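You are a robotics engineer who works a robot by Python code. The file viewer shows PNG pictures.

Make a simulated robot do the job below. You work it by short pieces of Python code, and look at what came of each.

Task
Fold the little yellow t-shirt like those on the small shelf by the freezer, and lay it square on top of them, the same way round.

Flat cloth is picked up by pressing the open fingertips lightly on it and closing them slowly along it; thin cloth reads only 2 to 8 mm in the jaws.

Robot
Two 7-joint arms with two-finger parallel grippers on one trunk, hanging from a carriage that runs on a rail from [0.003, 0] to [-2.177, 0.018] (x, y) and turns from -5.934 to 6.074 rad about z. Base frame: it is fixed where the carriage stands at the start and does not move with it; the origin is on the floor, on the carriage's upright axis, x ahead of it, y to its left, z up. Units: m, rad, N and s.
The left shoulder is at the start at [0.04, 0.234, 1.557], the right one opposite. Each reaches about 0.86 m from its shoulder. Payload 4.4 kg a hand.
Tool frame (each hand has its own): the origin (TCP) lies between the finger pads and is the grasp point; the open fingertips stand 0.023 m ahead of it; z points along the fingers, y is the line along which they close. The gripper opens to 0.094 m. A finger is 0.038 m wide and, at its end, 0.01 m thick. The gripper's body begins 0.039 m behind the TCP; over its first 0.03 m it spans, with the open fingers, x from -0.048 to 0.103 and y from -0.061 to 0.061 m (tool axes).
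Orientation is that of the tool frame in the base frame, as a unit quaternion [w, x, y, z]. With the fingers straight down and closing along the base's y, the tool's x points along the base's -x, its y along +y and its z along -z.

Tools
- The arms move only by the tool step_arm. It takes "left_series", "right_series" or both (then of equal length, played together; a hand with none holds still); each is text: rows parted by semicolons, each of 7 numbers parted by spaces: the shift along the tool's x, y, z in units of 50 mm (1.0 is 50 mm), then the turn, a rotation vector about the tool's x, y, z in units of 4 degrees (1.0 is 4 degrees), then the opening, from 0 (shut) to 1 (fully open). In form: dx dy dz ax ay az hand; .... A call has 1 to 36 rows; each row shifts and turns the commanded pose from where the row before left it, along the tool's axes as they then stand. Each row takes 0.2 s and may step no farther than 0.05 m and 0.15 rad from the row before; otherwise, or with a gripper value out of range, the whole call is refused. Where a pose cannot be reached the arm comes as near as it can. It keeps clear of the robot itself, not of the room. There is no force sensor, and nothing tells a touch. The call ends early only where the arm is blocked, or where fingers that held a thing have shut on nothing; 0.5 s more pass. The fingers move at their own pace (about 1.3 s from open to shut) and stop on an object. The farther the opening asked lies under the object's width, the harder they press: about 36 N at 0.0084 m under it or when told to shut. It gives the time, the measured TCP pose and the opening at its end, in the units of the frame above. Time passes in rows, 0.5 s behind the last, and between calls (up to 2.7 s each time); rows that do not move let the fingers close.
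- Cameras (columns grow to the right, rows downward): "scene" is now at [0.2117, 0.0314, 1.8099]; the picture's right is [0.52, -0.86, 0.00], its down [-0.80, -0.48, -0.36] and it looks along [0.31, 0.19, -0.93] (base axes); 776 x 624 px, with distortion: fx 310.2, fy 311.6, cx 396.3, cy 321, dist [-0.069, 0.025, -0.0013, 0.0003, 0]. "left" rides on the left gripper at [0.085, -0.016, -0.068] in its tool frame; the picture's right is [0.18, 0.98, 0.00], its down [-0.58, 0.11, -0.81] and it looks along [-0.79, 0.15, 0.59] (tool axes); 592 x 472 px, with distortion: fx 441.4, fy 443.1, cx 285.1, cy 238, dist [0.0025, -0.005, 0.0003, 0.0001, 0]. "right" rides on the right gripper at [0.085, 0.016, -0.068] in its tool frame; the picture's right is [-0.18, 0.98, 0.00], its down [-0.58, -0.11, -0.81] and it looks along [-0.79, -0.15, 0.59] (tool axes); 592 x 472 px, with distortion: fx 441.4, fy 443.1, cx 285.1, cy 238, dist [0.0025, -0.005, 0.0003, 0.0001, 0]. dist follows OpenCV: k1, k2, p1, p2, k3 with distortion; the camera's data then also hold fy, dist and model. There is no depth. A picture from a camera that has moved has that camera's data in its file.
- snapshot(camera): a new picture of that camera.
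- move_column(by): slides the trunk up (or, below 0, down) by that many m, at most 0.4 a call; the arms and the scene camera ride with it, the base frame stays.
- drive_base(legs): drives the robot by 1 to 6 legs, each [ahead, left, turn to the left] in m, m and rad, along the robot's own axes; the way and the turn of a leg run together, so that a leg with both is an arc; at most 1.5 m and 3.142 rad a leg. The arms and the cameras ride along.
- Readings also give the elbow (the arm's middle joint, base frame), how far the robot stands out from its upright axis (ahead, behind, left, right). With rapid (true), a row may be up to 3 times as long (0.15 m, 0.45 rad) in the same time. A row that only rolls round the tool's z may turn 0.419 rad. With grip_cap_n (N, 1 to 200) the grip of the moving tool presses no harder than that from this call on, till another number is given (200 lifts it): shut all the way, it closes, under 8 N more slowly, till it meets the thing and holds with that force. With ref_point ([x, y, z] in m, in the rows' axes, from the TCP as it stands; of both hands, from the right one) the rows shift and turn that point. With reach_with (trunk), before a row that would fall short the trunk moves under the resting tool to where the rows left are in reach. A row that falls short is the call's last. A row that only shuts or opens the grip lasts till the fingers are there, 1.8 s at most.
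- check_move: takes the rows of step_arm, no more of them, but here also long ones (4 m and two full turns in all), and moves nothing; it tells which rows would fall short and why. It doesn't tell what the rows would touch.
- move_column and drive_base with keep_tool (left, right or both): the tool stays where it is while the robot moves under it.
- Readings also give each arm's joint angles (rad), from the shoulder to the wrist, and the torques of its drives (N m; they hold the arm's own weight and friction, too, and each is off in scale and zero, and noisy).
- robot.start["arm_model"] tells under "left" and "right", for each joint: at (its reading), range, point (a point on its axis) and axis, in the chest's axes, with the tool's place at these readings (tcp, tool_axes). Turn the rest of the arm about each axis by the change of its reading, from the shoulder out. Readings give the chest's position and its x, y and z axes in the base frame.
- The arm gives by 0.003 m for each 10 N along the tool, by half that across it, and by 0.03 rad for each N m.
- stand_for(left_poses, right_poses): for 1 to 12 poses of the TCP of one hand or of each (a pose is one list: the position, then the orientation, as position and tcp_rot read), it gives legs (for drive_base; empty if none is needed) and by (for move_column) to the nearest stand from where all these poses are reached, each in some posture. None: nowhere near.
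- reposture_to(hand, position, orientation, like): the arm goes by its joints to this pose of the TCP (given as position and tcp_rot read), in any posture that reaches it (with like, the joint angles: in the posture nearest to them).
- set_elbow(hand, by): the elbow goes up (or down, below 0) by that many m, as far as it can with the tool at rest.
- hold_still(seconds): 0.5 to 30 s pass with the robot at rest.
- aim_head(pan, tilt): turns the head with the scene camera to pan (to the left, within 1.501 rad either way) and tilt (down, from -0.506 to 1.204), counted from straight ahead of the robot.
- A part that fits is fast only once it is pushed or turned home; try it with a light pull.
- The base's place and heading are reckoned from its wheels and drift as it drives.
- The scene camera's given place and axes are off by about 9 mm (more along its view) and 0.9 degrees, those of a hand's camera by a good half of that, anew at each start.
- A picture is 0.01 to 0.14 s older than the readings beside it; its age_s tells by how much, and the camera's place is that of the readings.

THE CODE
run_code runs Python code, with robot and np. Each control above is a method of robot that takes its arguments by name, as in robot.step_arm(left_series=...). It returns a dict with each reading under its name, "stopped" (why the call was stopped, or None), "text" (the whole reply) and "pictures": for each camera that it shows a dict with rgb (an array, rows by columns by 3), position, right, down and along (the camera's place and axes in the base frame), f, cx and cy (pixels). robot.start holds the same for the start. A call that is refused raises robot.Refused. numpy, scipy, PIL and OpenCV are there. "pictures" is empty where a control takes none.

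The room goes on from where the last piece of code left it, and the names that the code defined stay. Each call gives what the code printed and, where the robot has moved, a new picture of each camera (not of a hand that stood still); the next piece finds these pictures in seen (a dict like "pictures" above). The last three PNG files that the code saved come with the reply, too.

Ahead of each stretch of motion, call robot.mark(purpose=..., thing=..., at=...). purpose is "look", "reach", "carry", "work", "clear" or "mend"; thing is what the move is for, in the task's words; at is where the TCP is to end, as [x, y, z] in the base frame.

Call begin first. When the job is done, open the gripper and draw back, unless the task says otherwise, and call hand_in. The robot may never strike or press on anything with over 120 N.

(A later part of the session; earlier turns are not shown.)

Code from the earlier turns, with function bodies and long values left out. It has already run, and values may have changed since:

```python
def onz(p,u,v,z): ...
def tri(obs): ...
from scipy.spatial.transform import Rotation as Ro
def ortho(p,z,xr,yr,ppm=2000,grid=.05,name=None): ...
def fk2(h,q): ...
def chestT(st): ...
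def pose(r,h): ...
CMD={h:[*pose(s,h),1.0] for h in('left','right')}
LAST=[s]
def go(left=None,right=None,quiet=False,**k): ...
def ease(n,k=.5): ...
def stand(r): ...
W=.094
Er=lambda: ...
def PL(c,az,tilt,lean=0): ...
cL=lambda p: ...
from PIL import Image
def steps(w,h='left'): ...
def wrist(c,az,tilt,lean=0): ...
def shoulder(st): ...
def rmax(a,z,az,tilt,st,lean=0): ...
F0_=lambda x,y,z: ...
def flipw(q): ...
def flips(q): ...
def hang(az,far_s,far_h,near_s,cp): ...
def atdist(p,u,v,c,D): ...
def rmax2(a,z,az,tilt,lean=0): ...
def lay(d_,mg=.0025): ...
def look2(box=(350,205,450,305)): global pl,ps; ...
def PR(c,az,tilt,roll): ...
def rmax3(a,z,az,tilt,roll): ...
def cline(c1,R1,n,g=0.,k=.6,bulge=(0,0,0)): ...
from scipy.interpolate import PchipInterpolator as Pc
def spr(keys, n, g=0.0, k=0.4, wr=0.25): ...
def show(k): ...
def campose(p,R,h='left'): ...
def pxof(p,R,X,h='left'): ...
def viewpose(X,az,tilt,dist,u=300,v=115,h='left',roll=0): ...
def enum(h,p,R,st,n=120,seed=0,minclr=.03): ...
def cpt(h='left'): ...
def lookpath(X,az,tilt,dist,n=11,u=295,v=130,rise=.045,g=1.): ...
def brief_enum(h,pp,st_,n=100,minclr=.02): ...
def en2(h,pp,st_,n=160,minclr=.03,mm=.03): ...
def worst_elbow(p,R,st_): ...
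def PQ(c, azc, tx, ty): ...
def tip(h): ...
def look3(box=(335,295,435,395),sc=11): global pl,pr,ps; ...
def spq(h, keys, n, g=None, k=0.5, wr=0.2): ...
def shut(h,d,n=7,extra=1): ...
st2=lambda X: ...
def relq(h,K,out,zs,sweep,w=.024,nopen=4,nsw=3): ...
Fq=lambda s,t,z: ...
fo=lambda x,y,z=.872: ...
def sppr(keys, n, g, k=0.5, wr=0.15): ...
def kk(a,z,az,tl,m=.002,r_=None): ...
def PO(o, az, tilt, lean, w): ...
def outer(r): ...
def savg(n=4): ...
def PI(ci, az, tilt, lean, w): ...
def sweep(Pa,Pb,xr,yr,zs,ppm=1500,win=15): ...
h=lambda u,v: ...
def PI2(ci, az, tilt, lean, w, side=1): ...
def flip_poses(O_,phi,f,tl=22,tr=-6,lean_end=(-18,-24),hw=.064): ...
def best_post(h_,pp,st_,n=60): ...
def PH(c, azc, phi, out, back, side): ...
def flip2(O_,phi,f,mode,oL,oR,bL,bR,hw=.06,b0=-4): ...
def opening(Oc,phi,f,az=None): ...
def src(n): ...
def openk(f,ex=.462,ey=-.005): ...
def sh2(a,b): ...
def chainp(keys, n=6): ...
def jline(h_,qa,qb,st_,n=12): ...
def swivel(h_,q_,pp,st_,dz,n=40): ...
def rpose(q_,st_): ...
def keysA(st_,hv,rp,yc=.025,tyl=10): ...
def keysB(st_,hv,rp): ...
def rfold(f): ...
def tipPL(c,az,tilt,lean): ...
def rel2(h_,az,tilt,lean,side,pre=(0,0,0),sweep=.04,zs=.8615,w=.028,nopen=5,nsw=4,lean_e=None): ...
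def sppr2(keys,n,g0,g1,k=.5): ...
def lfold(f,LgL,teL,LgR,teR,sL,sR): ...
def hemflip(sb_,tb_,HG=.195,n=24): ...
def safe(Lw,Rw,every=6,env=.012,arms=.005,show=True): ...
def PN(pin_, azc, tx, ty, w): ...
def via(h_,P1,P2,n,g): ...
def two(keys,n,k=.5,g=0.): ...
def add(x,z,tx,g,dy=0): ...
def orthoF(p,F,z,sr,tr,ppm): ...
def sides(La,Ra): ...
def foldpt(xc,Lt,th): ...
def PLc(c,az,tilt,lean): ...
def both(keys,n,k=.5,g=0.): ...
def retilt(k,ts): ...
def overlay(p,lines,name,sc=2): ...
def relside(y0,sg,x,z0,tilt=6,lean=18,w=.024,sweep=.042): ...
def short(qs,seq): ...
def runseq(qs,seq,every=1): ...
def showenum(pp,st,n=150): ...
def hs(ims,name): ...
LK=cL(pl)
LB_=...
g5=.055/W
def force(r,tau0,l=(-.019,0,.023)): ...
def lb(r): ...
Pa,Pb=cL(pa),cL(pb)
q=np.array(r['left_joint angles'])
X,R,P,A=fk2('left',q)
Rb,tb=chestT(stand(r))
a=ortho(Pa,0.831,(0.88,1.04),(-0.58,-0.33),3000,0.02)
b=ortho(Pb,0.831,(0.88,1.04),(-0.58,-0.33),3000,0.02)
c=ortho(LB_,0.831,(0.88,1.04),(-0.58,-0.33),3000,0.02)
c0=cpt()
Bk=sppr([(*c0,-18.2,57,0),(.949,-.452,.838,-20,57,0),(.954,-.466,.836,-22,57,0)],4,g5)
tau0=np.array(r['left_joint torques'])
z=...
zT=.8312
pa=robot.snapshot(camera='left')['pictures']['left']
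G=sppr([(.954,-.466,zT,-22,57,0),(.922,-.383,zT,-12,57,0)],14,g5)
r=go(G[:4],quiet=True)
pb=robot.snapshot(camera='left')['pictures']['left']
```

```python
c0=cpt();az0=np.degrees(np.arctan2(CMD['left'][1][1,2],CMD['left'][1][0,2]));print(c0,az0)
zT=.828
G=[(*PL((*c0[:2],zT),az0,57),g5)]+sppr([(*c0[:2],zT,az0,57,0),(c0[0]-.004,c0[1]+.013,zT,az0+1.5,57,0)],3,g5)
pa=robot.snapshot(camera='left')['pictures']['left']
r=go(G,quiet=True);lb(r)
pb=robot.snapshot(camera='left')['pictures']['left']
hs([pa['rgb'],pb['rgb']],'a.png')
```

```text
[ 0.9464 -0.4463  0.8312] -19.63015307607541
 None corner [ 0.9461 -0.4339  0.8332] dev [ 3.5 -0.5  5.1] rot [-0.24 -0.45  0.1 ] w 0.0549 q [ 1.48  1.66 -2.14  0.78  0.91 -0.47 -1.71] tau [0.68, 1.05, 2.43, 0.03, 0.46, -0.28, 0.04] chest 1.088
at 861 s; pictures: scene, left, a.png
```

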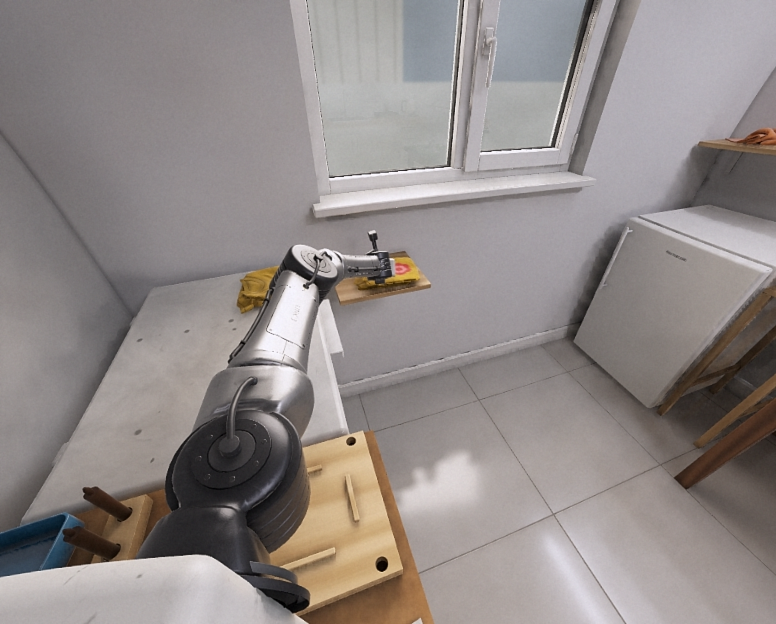

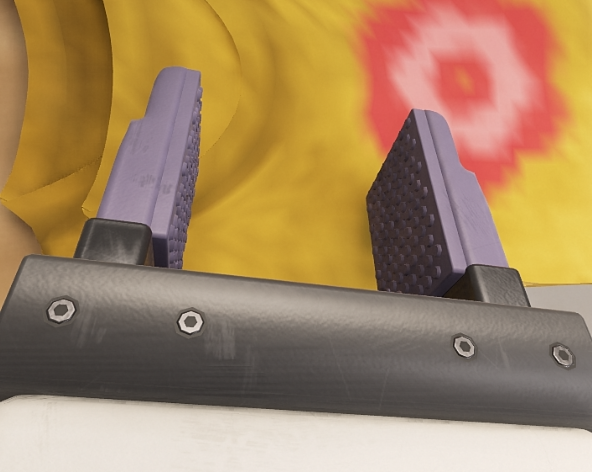

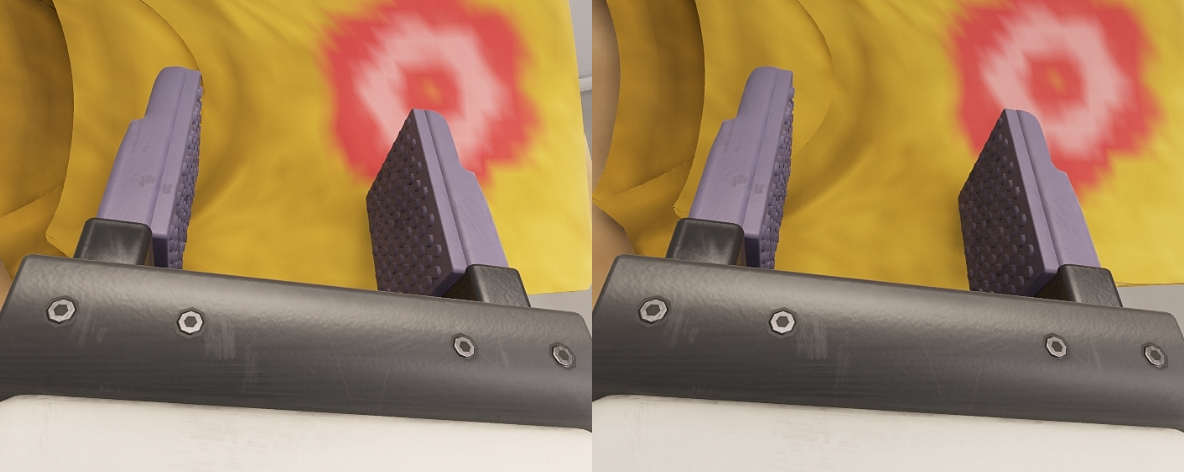

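```python
def outer(r):
    p,R=pose(r,'left');return p+R@np.array([-.019,r['left_gripper_width']/2+.007,.023])
def spo(keys,n,k=.5):
    # keys: (x,y,z,az,tilt,lean,w) about the outer finger's lowest point
    K=np.array(keys,float);Rs=[PL(v[:3],*v[3:6])[1] for v in K]
    d=[max(np.linalg.norm(K[i+1,:3]-K[i,:3]),.15*Ro.from_matrix(Rs[i].T@Rs[i+1]).magnitude(),1e-4) for i in range(len(K)-1)]
    s=np.r_[0,np.cumsum(d)];s/=s[-1];F=Pc(s,K);return [PO(F(f)[:3],*F(f)[3:]) for f in ease(n,k)]
p0,R0,_=CMD['left'];o0=p0+R0@np.array([-.019,.055/2+.007,.023]);az0=np.degrees(np.arctan2(R0[1,2],R0[0,2]));print(o0,az0)
oP=np.array([.982,-.420]);wO=.08
M=[PO(o0+[0,0,.013],az0,57,0,.055)]+spo([(*(o0+[0,0,.013]),az0,57,0,.055),(.96,-.44,.848,-24,58,10,.07),(*oP,.842,-28,58,18,wO)],6)
for p,R,g in M[::2]: print([(p+R@np.array(l)).round(3) for l in ([-.019,g*W/2+.007,.023],[-.019,-g*W/2,.023],[-.048,.061,-.039],[-.048,0,-.039])])
if safe(M+[PO((*oP,.833),-28,58,18,wO)],None,every=3):
    r=go(M,quiet=True);lb(r);print(outer(r));tau0=np.array(r['left_joint torques'])
    for z in (.837,.835,.833):
        r=go([PO((*oP,z),-28,58,18,wO)],quiet=True);lb(r);print(outer(r))
        if (pose(r,'left')[0]-CMD['left'][0])[2]>.0022: break
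    zT=z
```

```text
[ 0.9317 -0.4661  0.828 ] -18.13015307607541
[array([ 0.932, -0.466,  0.841]), array([ 0.951, -0.407,  0.841]), array([ 0.859, -0.47 ,  0.85 ]), array([ 0.878, -0.412,  0.85 ])]
[array([ 0.946, -0.453,  0.847]), array([ 0.972, -0.388,  0.853]), array([ 0.875, -0.45 ,  0.853]), array([ 0.897, -0.393,  0.859])]
[array([ 0.967, -0.433,  0.847]), array([ 1.001, -0.362,  0.865]), array([ 0.898, -0.421,  0.852]), array([ 0.923, -0.367,  0.865])]
[array([ 0.982, -0.42 ,  0.842]), array([ 1.021, -0.347,  0.869]), array([ 0.915, -0.402,  0.846]), array([ 0.942, -0.351,  0.864])]
0       err 0.000 0.000 arms 0.345 L table 0.120 R table 0.066 elb [ 0.58 -0.18  1.07] [-0.56 -0.17  1.03] [ 1.5  1.7 -2.1  0.8  0.9 -0.5 -1.8] [ 1.3  0.9 -1.4  2.1  1.1 -1.4 -2.2]
3       err 0.000 0.000 arms 0.345 L table 0.120 R table 0.066 elb [ 0.58 -0.18  1.07] [-0.56 -0.17  1.03] [ 1.5  1.7 -2.1  0.7  1.1 -0.4 -2.1] [ 1.3  0.9 -1.4  2.1  1.1 -1.4 -2.2]
6       err 0.000 0.000 arms 0.345 L table 0.116 R table 0.066 elb [ 0.57 -0.21  1.06] [-0.56 -0.17  1.03] [ 1.4  1.6 -2.4  0.5  1.7 -0.2 -2.6] [ 1.3  0.9 -1.4  2.1  1.1 -1.4 -2.2]
7       err 0.000 0.000 arms 0.345 L table 0.113 R table 0.066 elb [ 0.57 -0.22  1.06] [-0.56 -0.17  1.03] [ 1.3  1.5 -2.4  0.4  1.9 -0.2 -2.7] [ 1.3  0.9 -1.4  2.1  1.1 -1.4 -2.2]
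worst [0.0002 0.    ] [0.3447 0.1129 0.0662]
check: every row is in reach
OK
 None corner [ 1.0038 -0.3797  0.857 ] dev [0.8 0.8 0.5] rot [-0.03 -0.21  0.18] w 0.0801 q [ 1.32  1.57 -2.35  0.45  1.7  -0.23 -2.57] tau [1.61, 5.04, 2.4, -8.75, -0.12, 0.46, -0.05] chest 1.0879
[ 0.983  -0.4193  0.8424]
 None corner [ 1.004  -0.3802  0.8524] dev [1.  0.5 0.9] rot [-0.37 -0.05  0.14] w 0.0798 q [ 1.27  1.55 -2.39  0.43  1.84 -0.21 -2.62] tau [1.84, 5.59, 1.28, -7.89, -0.17, 0.2, -0.15] chest 1.0879
[ 0.9831 -0.4197  0.8381]
 None corner [ 1.0041 -0.3802  0.8511] dev [1.1 0.4 1.6] rot [-0.27 -0.09  0.19] w 0.0798 q [ 1.26  1.55 -2.39  0.43  1.85 -0.21 -2.61] tau [2.47, 6.31, 2.09, -7.25, -0.17, 0.18, -0.1] chest 1.0879
[ 0.9833 -0.4197  0.8368]
 None corner [ 1.0042 -0.3802  0.8495] dev [1.3 0.6 2.1] rot [-0.58  0.16  0.15] w 0.0798 q [ 1.22  1.54 -2.39  0.42  1.94 -0.2  -2.66] tau [1.82, 6.57, 0.56, -6.69, -0.07, -0.11, -0.25] chest 1.0879
[ 0.9833 -0.4197  0.8355]
at 865 s; pictures: scene, left
```

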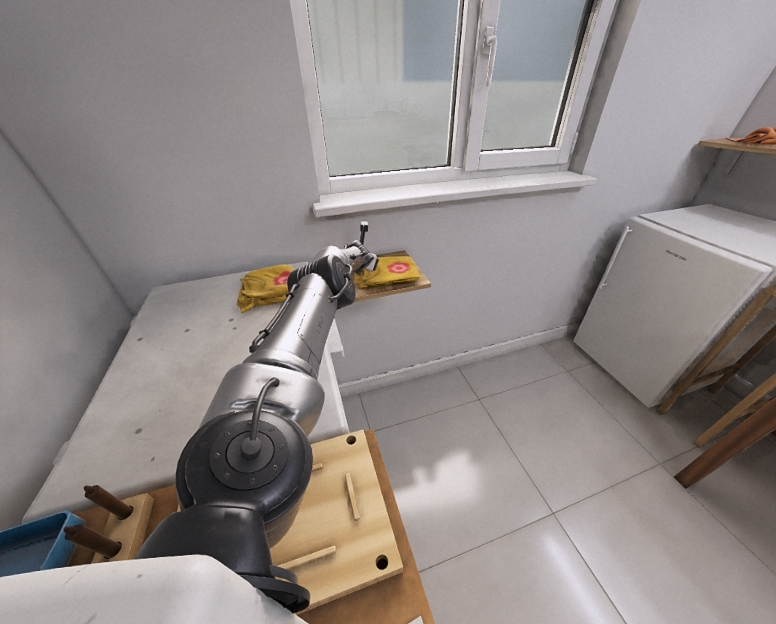

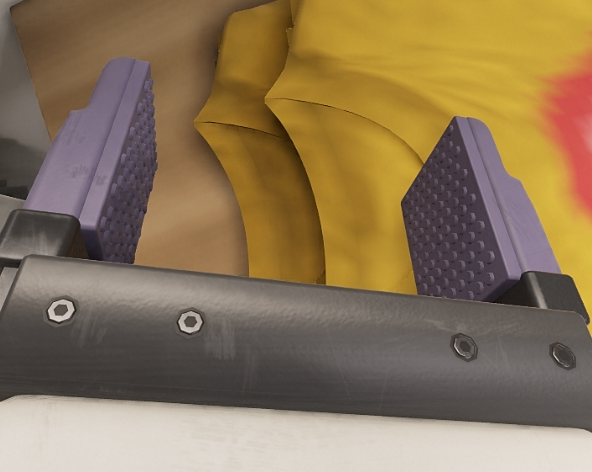

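```python
zT=.833
pa=robot.snapshot(camera='left')['pictures']['left']
G=spo([(*oP,zT,-28,58,18,wO),(oP[0]-.006,oP[1]+.015,zT,-28,58,18,wO)],4)
r=go(G,quiet=True);lb(r);print(outer(r))
pb=robot.snapshot(camera='left')['pictures']['left']
hs([pa['rgb'],pb['rgb']],'a.png')
```

```text
None corner [ 0.9994 -0.3668  0.8499] dev [ 2.4 -1.1  2.4] rot [-0.66 -0.25  0.51] w 0.0801 q [ 1.32  1.66 -2.22  0.59  1.24 -0.26 -2.23] tau [-0.12, 5.3, 1.96, -5.68, -0.07, -0.6, -0.39] chest 1.0879
[ 0.9788 -0.4067  0.8357]
at 866 s; pictures: scene, left, a.png
```

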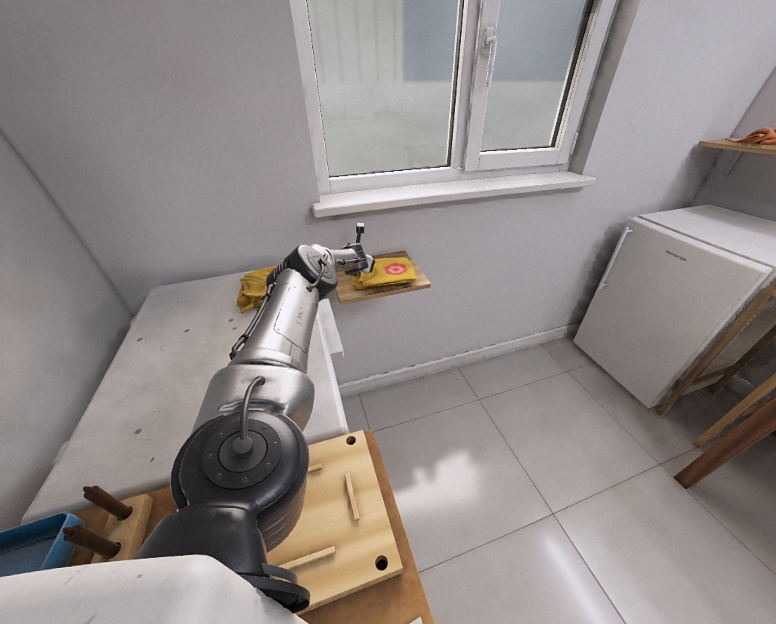

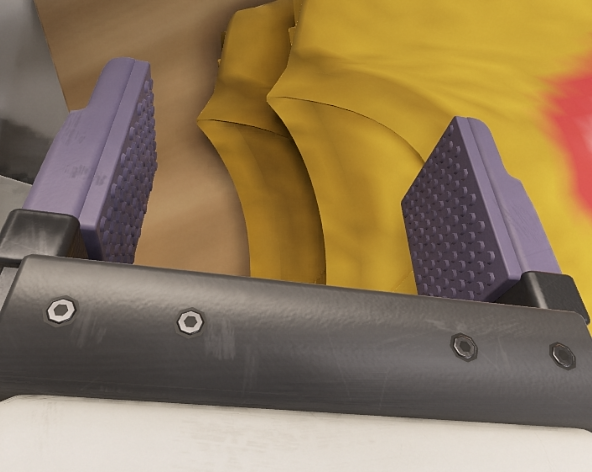

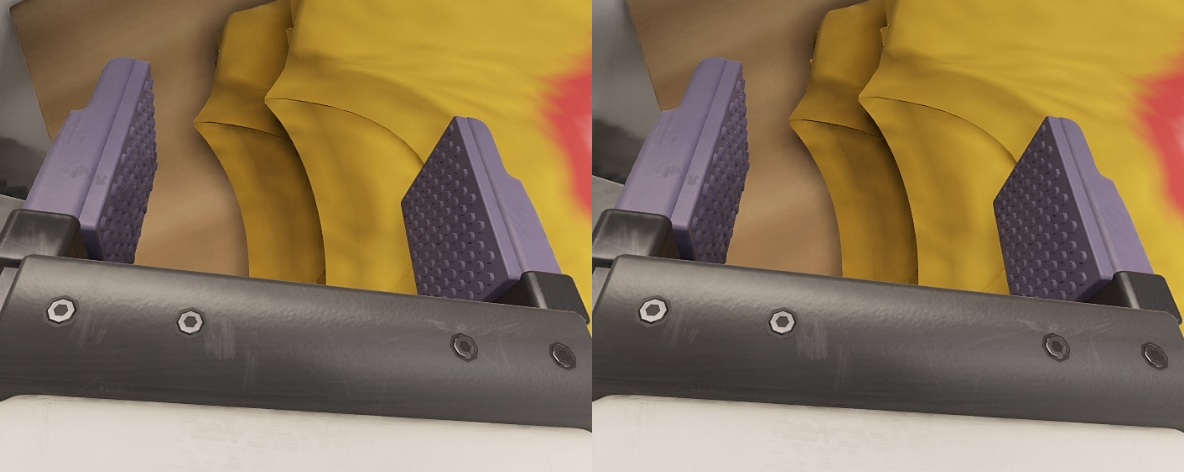

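```python
o1=np.array([oP[0]-.006,oP[1]+.015])
G=spo([(*o1,zT,-28,58,18,wO),(.958,-.365,zT+.0005,-18,58,18,wO)],8)
if safe(G,None,show=False):
    r=go(G,quiet=True);lb(r);print(outer(r))
    pb=robot.snapshot(camera='left')['pictures']['left'];Pb=cL(pb)
    ortho(Pb,0.833,(0.90,1.10),(-0.50,-0.22),3500,0.02,'a.png')
```

```text
worst [0.0001 0.    ] [0.3447 0.0749 0.0661]
check: every row is in reach
OK
 None corner [ 0.9735 -0.3235  0.8499] dev [ 1.7 -0.6  2. ] rot [-0.89 -0.15  0.01] w 0.0801 q [ 1.33  1.84 -2.    0.93  0.74 -0.57 -1.85] tau [-4.08, 4.66, 5.41, -4.32, -0.2, -0.51, -0.23] chest 1.0879
[ 0.9598 -0.3663  0.836 ]
at 868 s; pictures: scene, left, a.png
```

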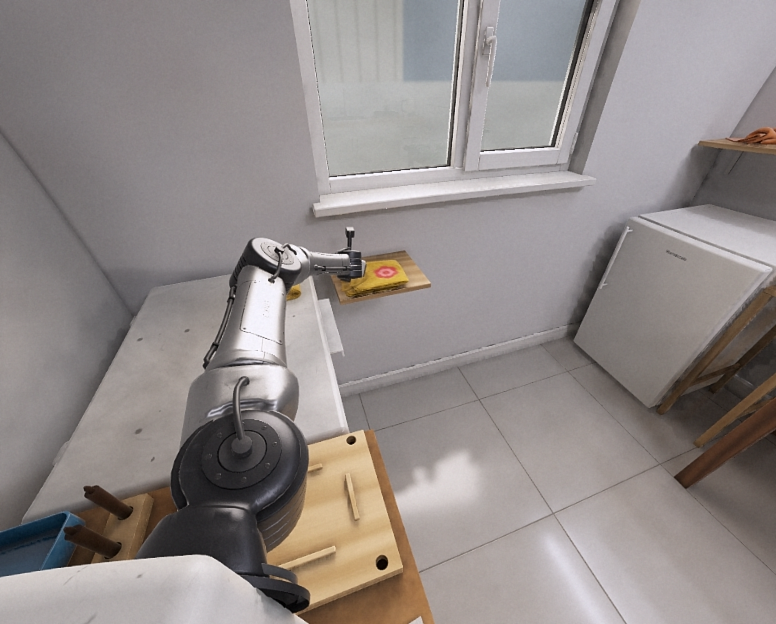

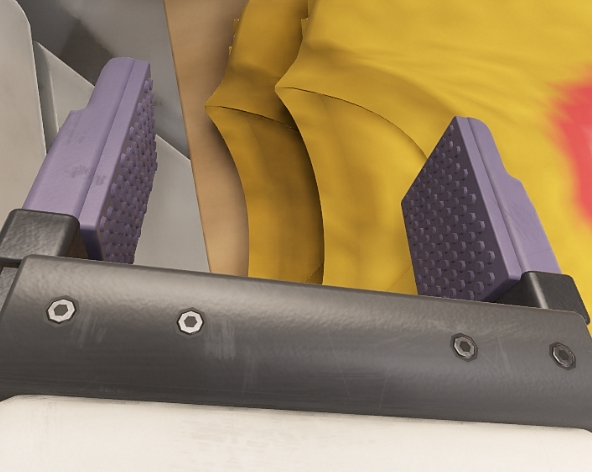

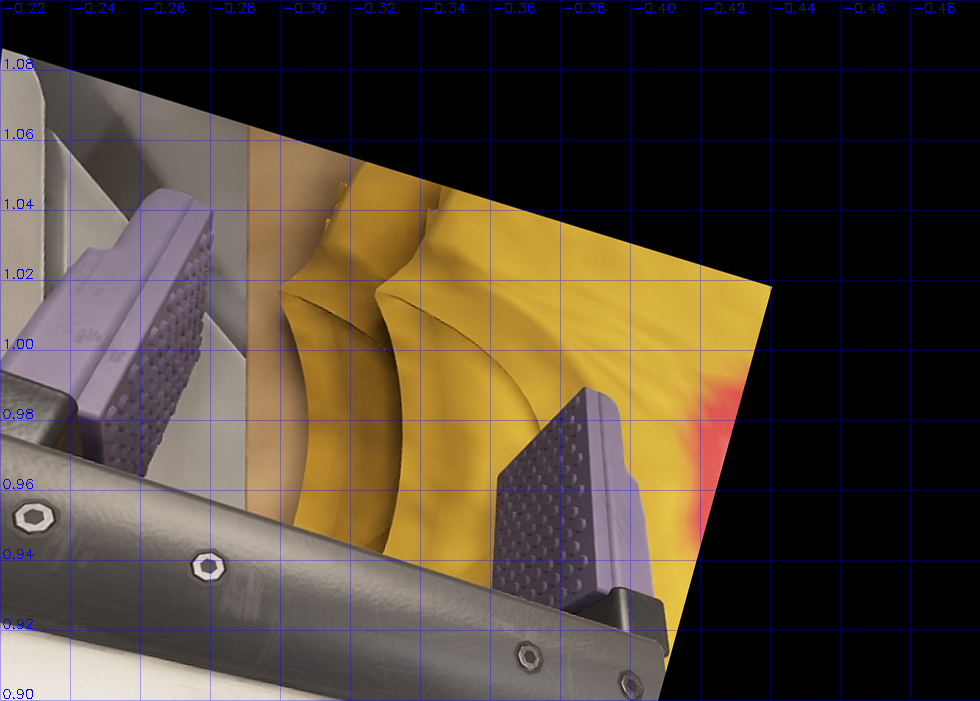

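```python
G=spo([(.958,-.365,zT+.0005,-18,58,18,wO),(.938,-.331,zT+.0005,-10,58,18,wO)],7)
if safe(G,None,show=False):
    r=go(G,quiet=True);lb(r);print(outer(r))
    pb=robot.snapshot(camera='left')['pictures']['left'];Pb=cL(pb)
    S4=savg()
    a=ortho(Pb,0.833,(0.82,1.08),(-0.52,-0.20),2400,0.02);b=ortho(S4,0.833,(0.82,1.08),(-0.52,-0.20),2400,0.02);hs([a,b],'a.png')
```

```text
worst [0.0001 0.    ] [0.3447 0.056  0.0661]
check: every row is in reach
OK
 None corner [ 0.9477 -0.2878  0.8499] dev [ 1.7 -0.4  1.9] rot [-0.88 -0.41  0.1 ] w 0.0801 q [ 1.32  1.94 -1.95  1.13  0.64 -0.78 -1.71] tau [-5.52, 4.6, 5.4, -3.25, -0.02, -0.32, -0.3] chest 1.0859
[ 0.9401 -0.3321  0.8359]
at 869 s; pictures: scene, left, a.png
```

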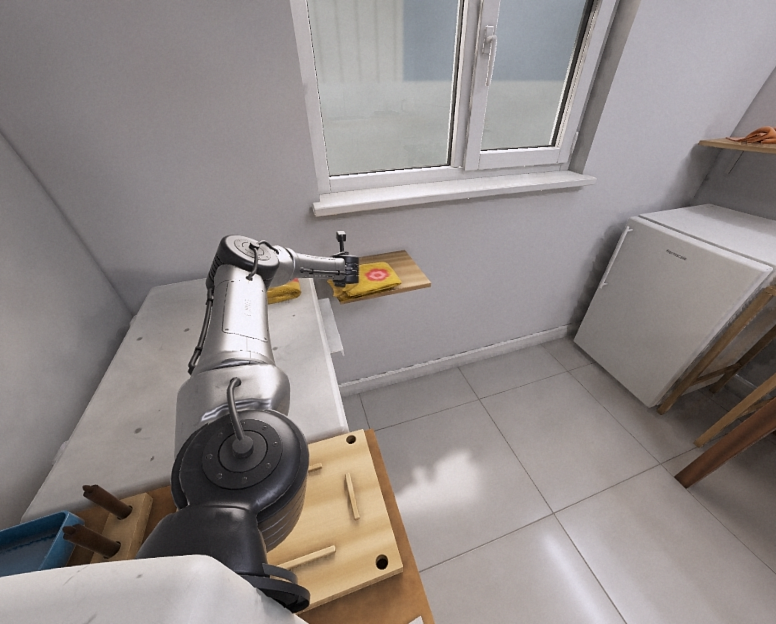

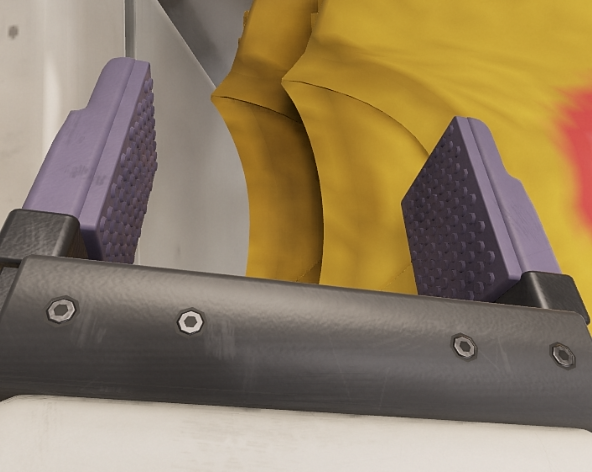

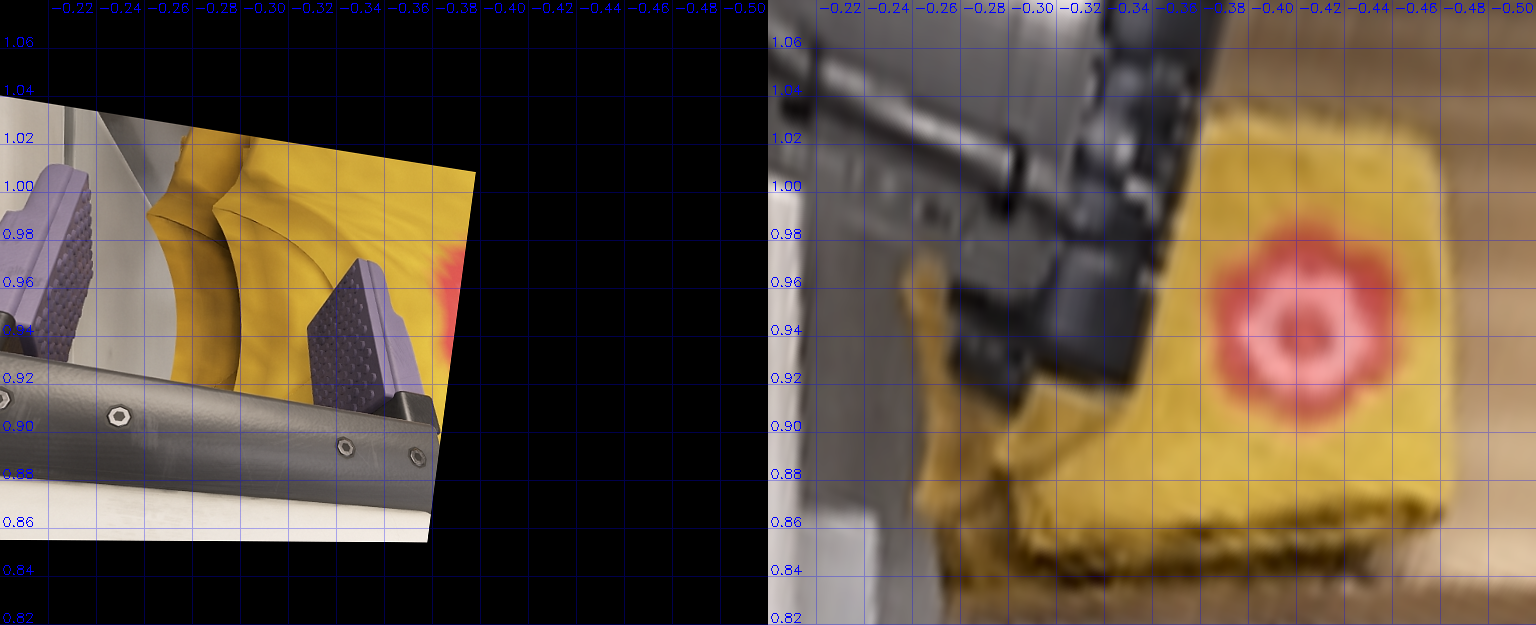

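```python
def PP(ci,az,tilt,lean,w):
    # pose from the outer (tool +y) pad's low corner
    p,R=PL([0,0,0],az,tilt,lean);c=np.array(ci)-R[:,1]*(w/2)
    return (*PL(c,az,tilt,lean),w/W)
def spf(Pf,keys,n,k=.5,wr=.15):
    K=np.array(keys,float);Rs=[Pf(v[:3],*v[3:])[1] for v in K]
    d=[max(np.linalg.norm(K[i+1,:3]-K[i,:3]),wr*Ro.from_matrix(Rs[i].T@Rs[i+1]).magnitude(),1e-4) for i in range(len(K)-1)]
    s=np.r_[0,np.cumsum(d)];s/=s[-1];F=Pc(s,K);return [Pf(F(f)[:3],*F(f)[3:]) for f in ease(n,k)]
p0,R0,_=CMD['left'];i0=p0+R0@np.array([-.019,wO/2,.023]);print(i0)
M=spf(PP,[(*i0,-10,58,18,wO),(i0[0],i0[1]-.006,.852,-10,57,18,wO),(.934,-.42,.868,-12,55,18,wO),(.930,-.495,.856,-13.5,53,18,wO),(.930,-.499,.840,-13.5,53,18,wO)],13)
for p,R,g in M[::3]: print([(p+R@np.array(l)).round(3) for l in ([-.019,g*W/2,.023],[-.019,-g*W/2,.023],[-.048,.061,-.039],[-.048,0,-.039])])
Pu=spf(PP,[(.930,-.499,.840,-13.5,53,18,wO),(.930,-.497,.824,-13.5,53,18,wO),(.931,-.488,.8225,-13.5,53,18,wO),(.938,-.457,.8225,-13.5,53,18,wO)],10)
if safe(M+Pu,None,every=4):
    robot.mark(purpose='mend',thing='top shirt of the pile on the small shelf',at=[round(float(v),3) for v in Pu[-1][0]])
    r=go(M,quiet=True);lb(r)
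    pa=robot.snapshot(camera='left')['pictures']['left'];Pa=cL(pa)
    S4=savg()
    a=ortho(Pa,0.83,(0.82,1.08),(-0.54,-0.22),2400,0.02);b=ortho(S4,0.833,(0.82,1.08),(-0.54,-0.22),2400,0.02);hs([a,b],'a.png')
```

```text
[ 0.9392 -0.3244  0.8357]
[array([ 0.939, -0.327,  0.846]), array([ 0.952, -0.252,  0.871]), array([ 0.868, -0.338,  0.848]), array([ 0.878, -0.281,  0.867])]
[array([ 0.938, -0.358,  0.862]), array([ 0.952, -0.283,  0.887]), array([ 0.867, -0.369,  0.866]), array([ 0.878, -0.312,  0.884])]
[array([ 0.934, -0.422,  0.868]), array([ 0.95 , -0.348,  0.893]), array([ 0.863, -0.431,  0.873]), array([ 0.875, -0.374,  0.892])]
[array([ 0.93 , -0.483,  0.861]), array([ 0.948, -0.409,  0.886]), array([ 0.86 , -0.491,  0.868]), array([ 0.873, -0.435,  0.887])]
[array([ 0.93 , -0.499,  0.84 ]), array([ 0.948, -0.425,  0.865]), array([ 0.859, -0.507,  0.847]), array([ 0.873, -0.451,  0.866])]
0       err 0.000 0.000 arms 0.345 L lid 0.067 R table 0.065 elb [ 0.59 -0.08  1.11] [-0.56 -0.17  1.03] [ 1.3  1.9 -1.9  1.1  0.7 -0.8 -1.8] [ 1.3  0.9 -1.4  2.1  1.1 -1.4 -2.2]
4       err 0.000 0.000 arms 0.345 L lid 0.116 R table 0.065 elb [ 0.59 -0.12  1.1 ] [-0.56 -0.17  1.03] [ 1.3  1.9 -1.8  1.   0.8 -0.9 -1.9] [ 1.3  0.9 -1.4  2.1  1.1 -1.4 -2.2]
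8       err 0.000 0.000 arms 0.345 L table 0.120 R table 0.065 elb [ 0.58 -0.21  1.08] [-0.56 -0.17  1.03] [ 1.3  1.6 -1.8  0.7  0.9 -0.9 -2.1] [ 1.3  0.9 -1.4  2.1  1.1 -1.4 -2.2]
12      err 0.000 0.000 arms 0.345 L table 0.106 R table 0.065 elb [ 0.55 -0.27  1.05] [-0.56 -0.17  1.03] [ 1.2  1.4 -1.8  0.4  1.1 -0.7 -2.2] [ 1.3  0.9 -1.4  2.1  1.1 -1.4 -2.2]
16      err 0.000 0.000 arms 0.345 L table 0.101 R table 0.065 elb [ 0.55 -0.27  1.04] [-0.56 -0.17  1.03] [ 1.1  1.4 -1.8  0.4  1.2 -0.7 -2.2] [ 1.3  0.9 -1.4  2.1  1.1 -1.4 -2.2]
20      err 0.000 0.000 arms 0.345 L table 0.113 R table 0.065 elb [ 0.57 -0.23  1.06] [-0.56 -0.17  1.03] [ 1.1  1.5 -1.8  0.6  1.1 -0.7 -2.1] [ 1.3  0.9 -1.4  2.1  1.1 -1.4 -2.2]
22      err 0.000 0.000 arms 0.345 L table 0.114 R table 0.065 elb [ 0.57 -0.23  1.06] [-0.56 -0.17  1.03] [ 1.1  1.5 -1.8  0.6  1.1 -0.7 -2.1] [ 1.3  0.9 -1.4  2.1  1.1 -1.4 -2.2]
worst [0.0002 0.    ] [0.3447 0.0666 0.0652]
check: every row is in reach
OK
 None corner [ 0.94   -0.4607  0.8517] dev [ 1.2  1.3 -0.7] rot [0.01 0.   0.17] w 0.0801 q [ 1.15  1.41 -1.73  0.4   1.12 -0.75 -2.23] tau [8.7, 8.27, 4.28, -5.17, -0.41, 0.37, -0.06] chest 1.0859
at 872 s; pictures: scene, left, a.png
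```

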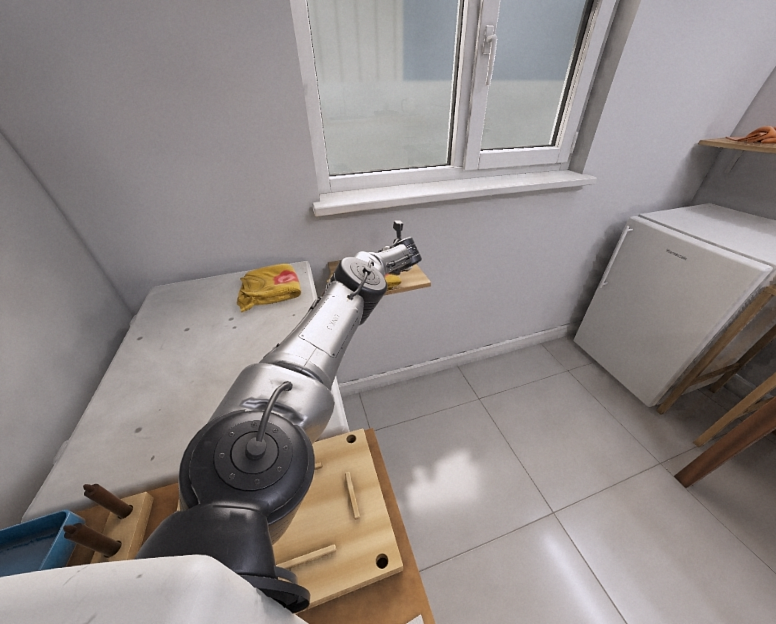

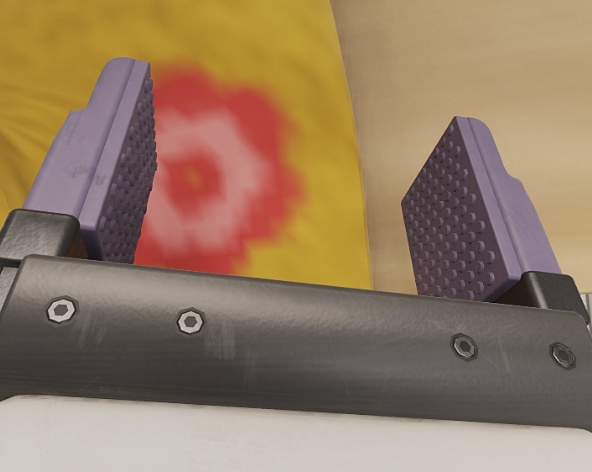

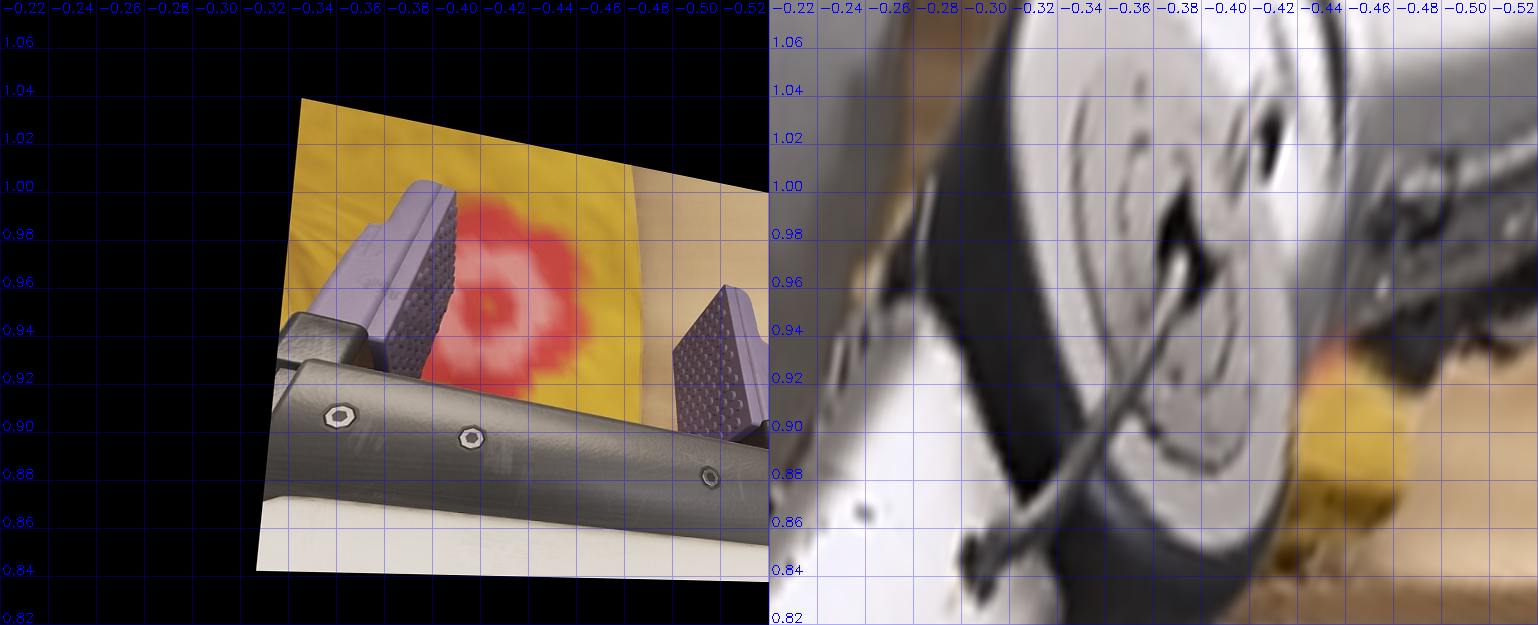

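```python
Pu=spf(PP,[(.930,-.499,.840,-13.5,53,18,wO),(.928,-.497,.825,-13.5,53,18,wO),(.927,-.488,.8232,-13.5,53,18,wO),(.934,-.4595,.8232,-13.5,53,18,wO)],11)
if safe(Pu,None,show=False):
    r=go(Pu,quiet=True);lb(r)
    pb=robot.snapshot(camera='left')['pictures']['left'];Pb=cL(pb)
    a=ortho(Pa,0.835,(0.86,1.06),(-0.54,-0.30),3000,0.02);b=ortho(Pb,0.835,(0.86,1.06),(-0.54,-0.30),3000,0.02);hs([a,b],'a.png')
```

```text
worst [0.0002 0.    ] [0.3447 0.1011 0.0652]
check: every row is in reach
OK
 None corner [ 0.9436 -0.4214  0.8359] dev [0.8 1.1 0.3] rot [-0.04 -0.01  0.27] w 0.0801 q [ 1.08  1.55 -1.75  0.64  1.05 -0.74 -2.05] tau [5.09, 9.7, 5.12, -5.46, -0.35, 0.1, -0.05] chest 1.0859
at 875 s; pictures: scene, left, a.png
```

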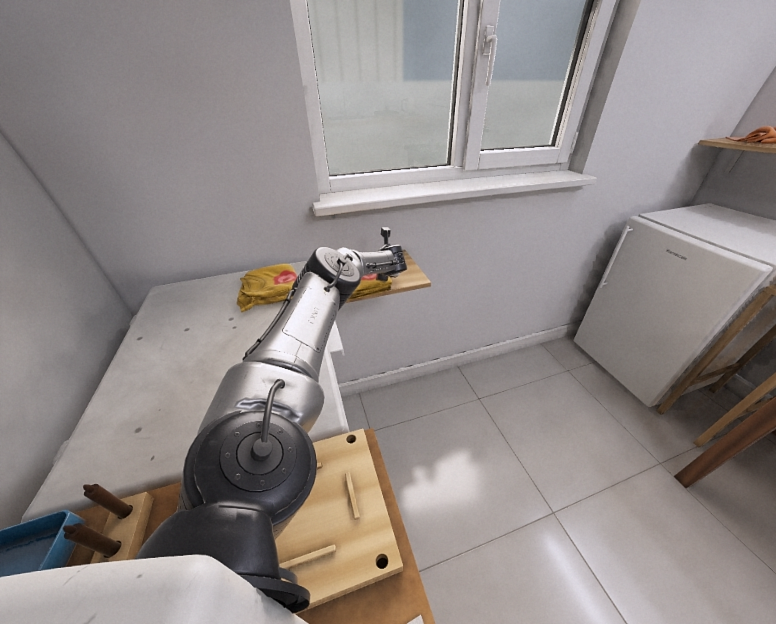

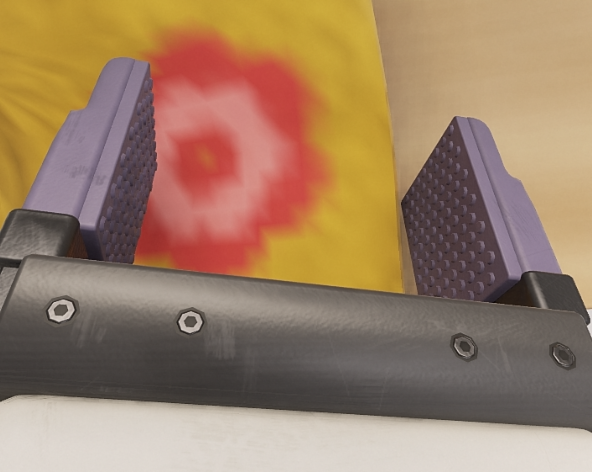

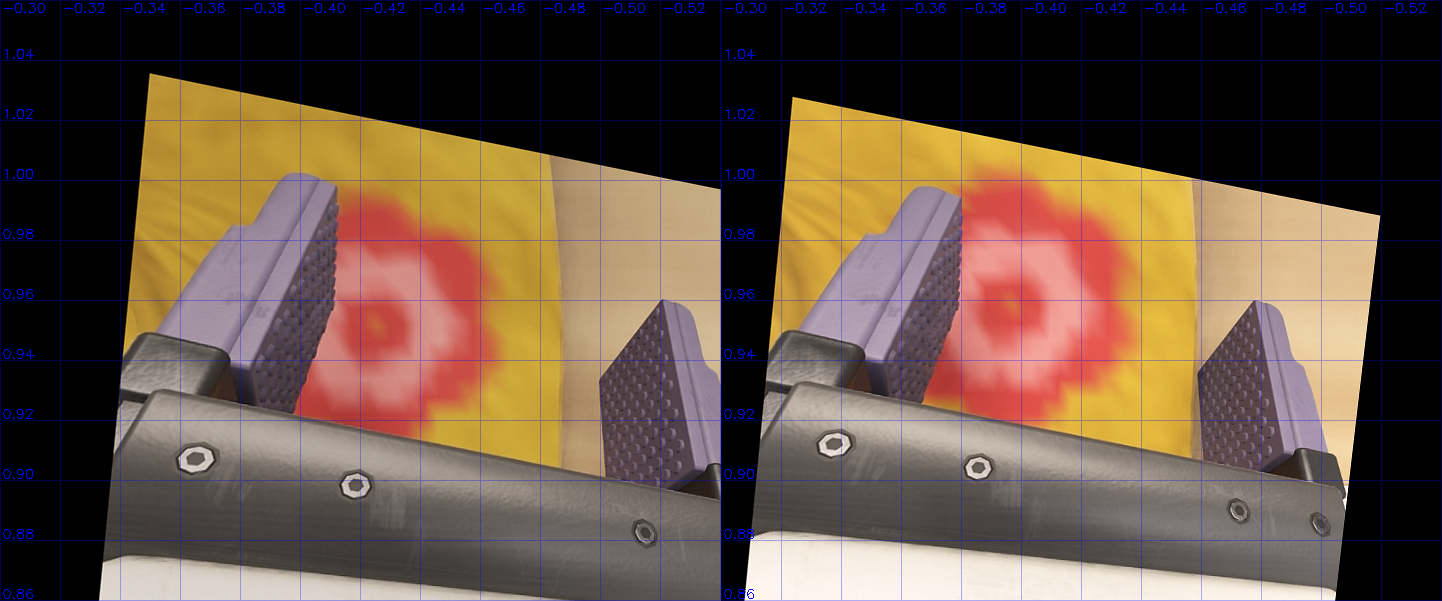

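```python
p0,R0,_=CMD['left'];c0=p0+R0@np.array([-.019,0,.023]);print(c0)
U=sppr([(*c0,-13.5,53,18),(c0[0]-.002,c0[1]-.006,.86,-13.5,53,18),(.93,-.39,.915,-11,56,10),(.915,-.275,.965,-6,59,0)],12,wO/W)
if safe(U,None,every=4):
    robot.mark(purpose='reach',thing='little yellow t-shirt',at=[0.96,-0.15,0.885])
    r=go(U,quiet=True);lb(r)
    pl=robot.snapshot(camera='left')['pictures']['left'];Image.fromarray(pl['rgb']).resize((1184,944)).save('l.png');LC=cL(pl)
    S5=savg()
    a=ortho(LC,0.834,(0.82,1.08),(-0.50,-0.12),2000,0.02);b=ortho(S5,0.834,(0.82,1.08),(-0.50,-0.12),2000,0.02);hs([a,b],'a.png')
```

```text
[ 0.9429 -0.4225  0.8356]
0       err 0.000 0.000 arms 0.345 L table 0.116 R table 0.065 elb [ 0.57 -0.22  1.07] [-0.56 -0.17  1.03] [ 1.1  1.6 -1.7  0.7  1.  -0.8 -2.1] [ 1.3  0.9 -1.4  2.1  1.1 -1.4 -2.2]
4       err 0.000 0.000 arms 0.345 L table 0.124 R table 0.065 elb [ 0.59 -0.14  1.11] [-0.56 -0.17  1.03] [ 1.2  1.8 -1.6  1.   0.8 -0.9 -1.9] [ 1.3  0.9 -1.4  2.1  1.1 -1.4 -2.2]
8       err 0.000 0.000 arms 0.345 L table 0.124 R table 0.065 elb [ 0.59 -0.05  1.13] [-0.56 -0.17  1.03] [ 1.3  2.1 -1.6  1.3  0.7 -0.9 -1.8] [ 1.3  0.9 -1.4  2.1  1.1 -1.4 -2.2]
11      err 0.000 0.000 arms 0.345 L table 0.124 R table 0.065 elb [ 0.58 -0.    1.14] [-0.56 -0.17  1.03] [ 1.3  2.2 -1.6  1.4  0.7 -0.9 -1.7] [ 1.3  0.9 -1.4  2.1  1.1 -1.4 -2.2]
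worst [0.0001 0.    ] [0.3447 0.1161 0.0652]
check: every row is in reach
OK
 None corner [ 0.9153 -0.2737  0.9649] dev [ 0.2  1.4 -0.1] rot [-0.28 -0.18  0.18] w 0.0801 q [ 1.28  2.2  -1.59  1.42  0.73 -0.9  -1.71] tau [-9.23, 4.74, 12.56, -2.62, -0.47, 0.24, -0.11] chest 1.0868
at 878 s; pictures: scene, left, l.png, a.png
```

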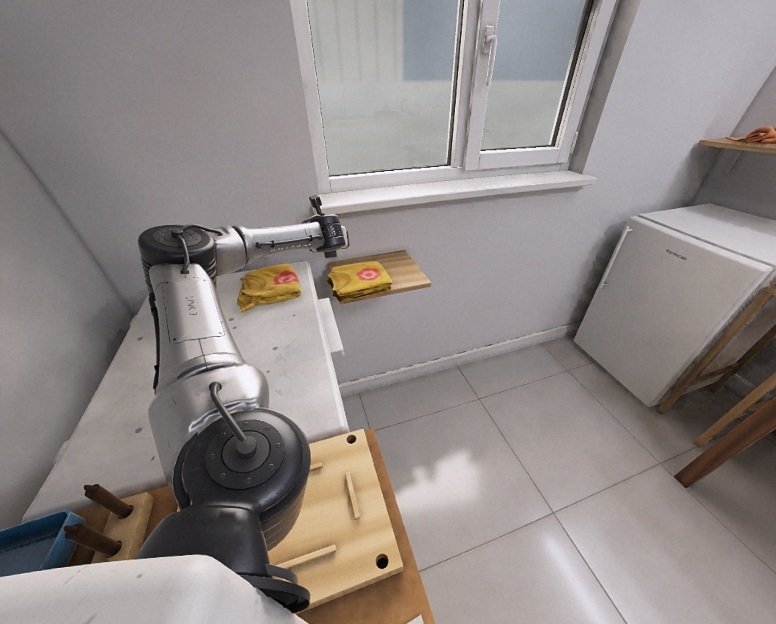

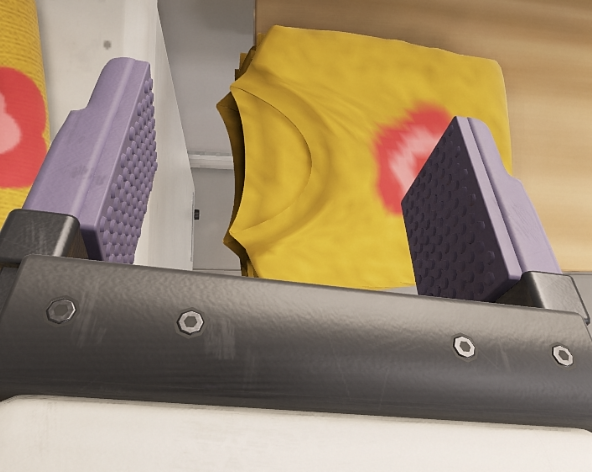

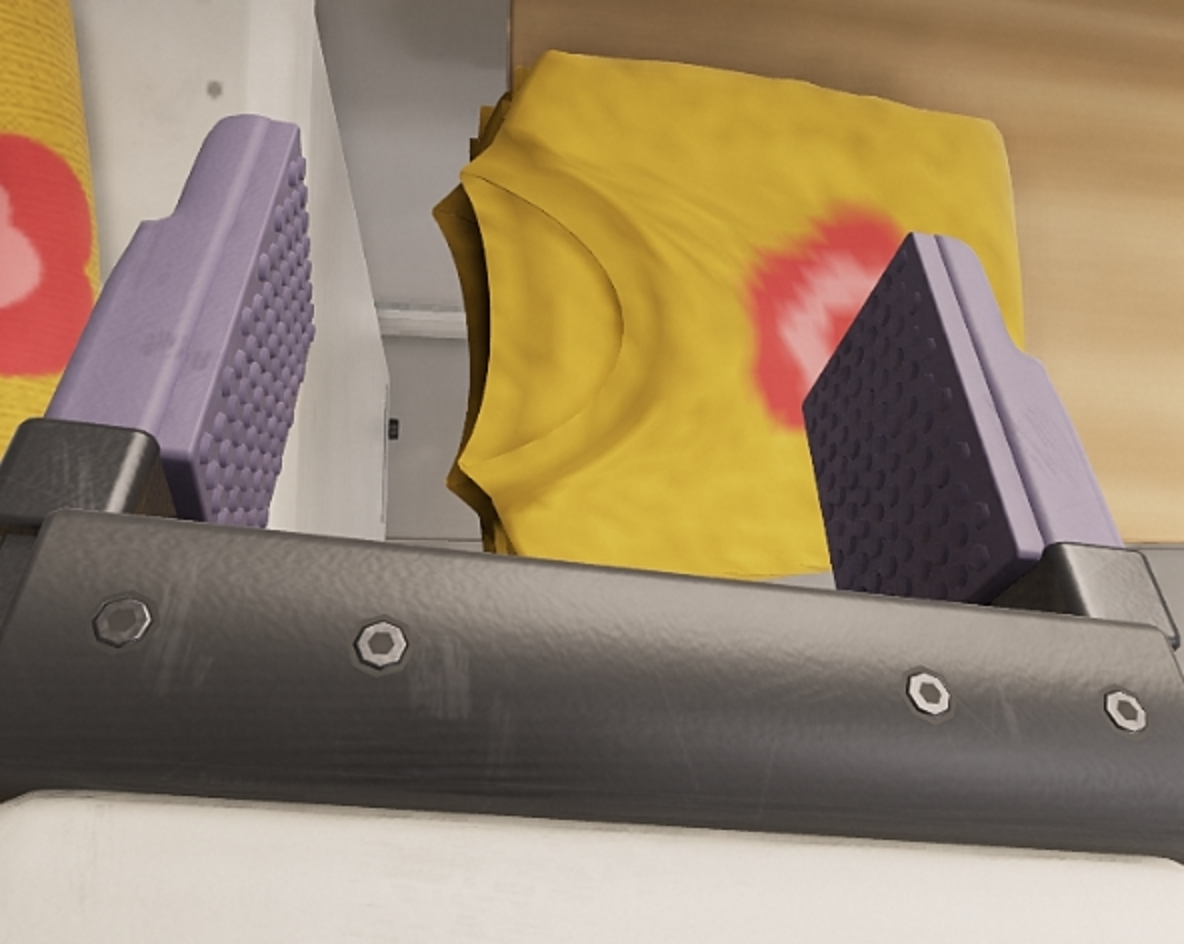

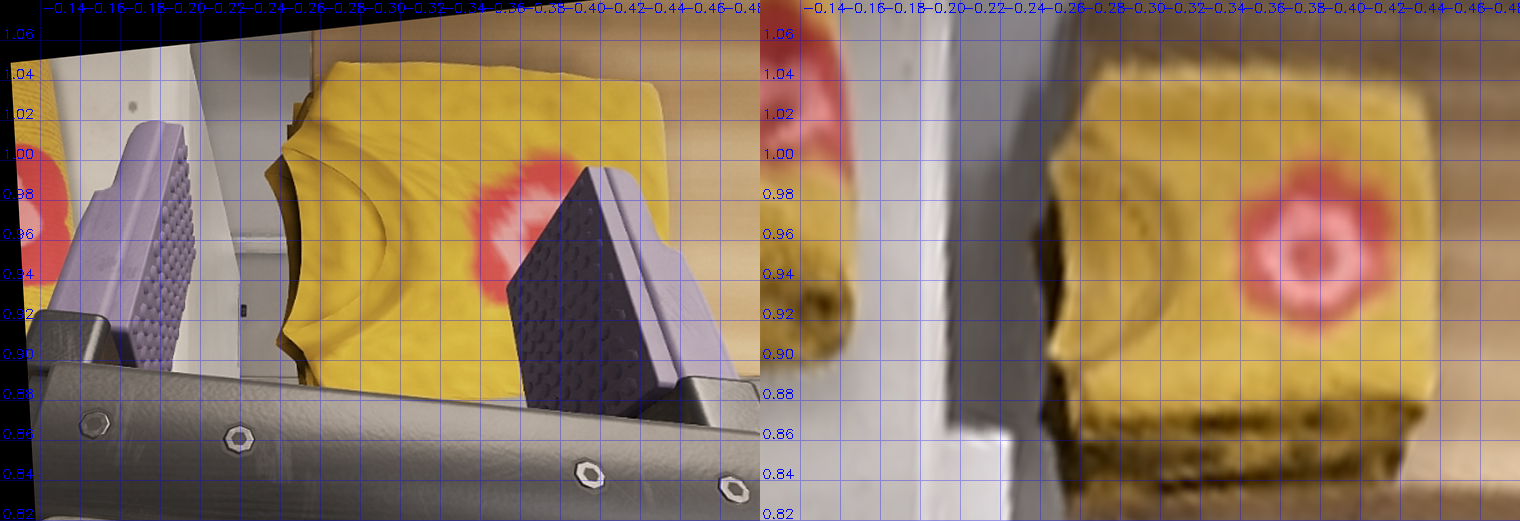

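```python
st=stand(LAST[0]);base=np.array([*LAST[0]['robot x, y, heading'][:2],0]);print(st,base)
for az_,tl_ in ((0,52),(0,56),(0,60),(-3,52),(-3,56),(-6,52),(-6,56)):
    print(az_,tl_,round(rmax3(-23.7,.845,az_,tl_,0),4),np.hypot(.962,.424).round(4))
ortho(LC,0.868,(0.88,1.06),(-0.22,-0.10),5000,0.01,'a.png')
ortho(LK,0.868,(0.86,1.06),(-0.22,0.02),4000,0.01,'b.png')
print(LK['position'],LC['position'])
```

```text
(np.float64(-104.85127650894066), 1.0868) [ 0.0025 -0.0009  0.    ]
0 52 1.0549 1.0513
0 56 1.061 1.0513
0 60 1.0661 1.0513
-3 52 1.058 1.0513
-3 56 1.0643 1.0513
-6 52 1.0607 1.0513
-6 56 1.0672 1.0513
[ 0.8386 -0.0477  1.1551] [ 0.8882 -0.2527  1.1049]
at 878 s; pictures: a.png, b.png
```

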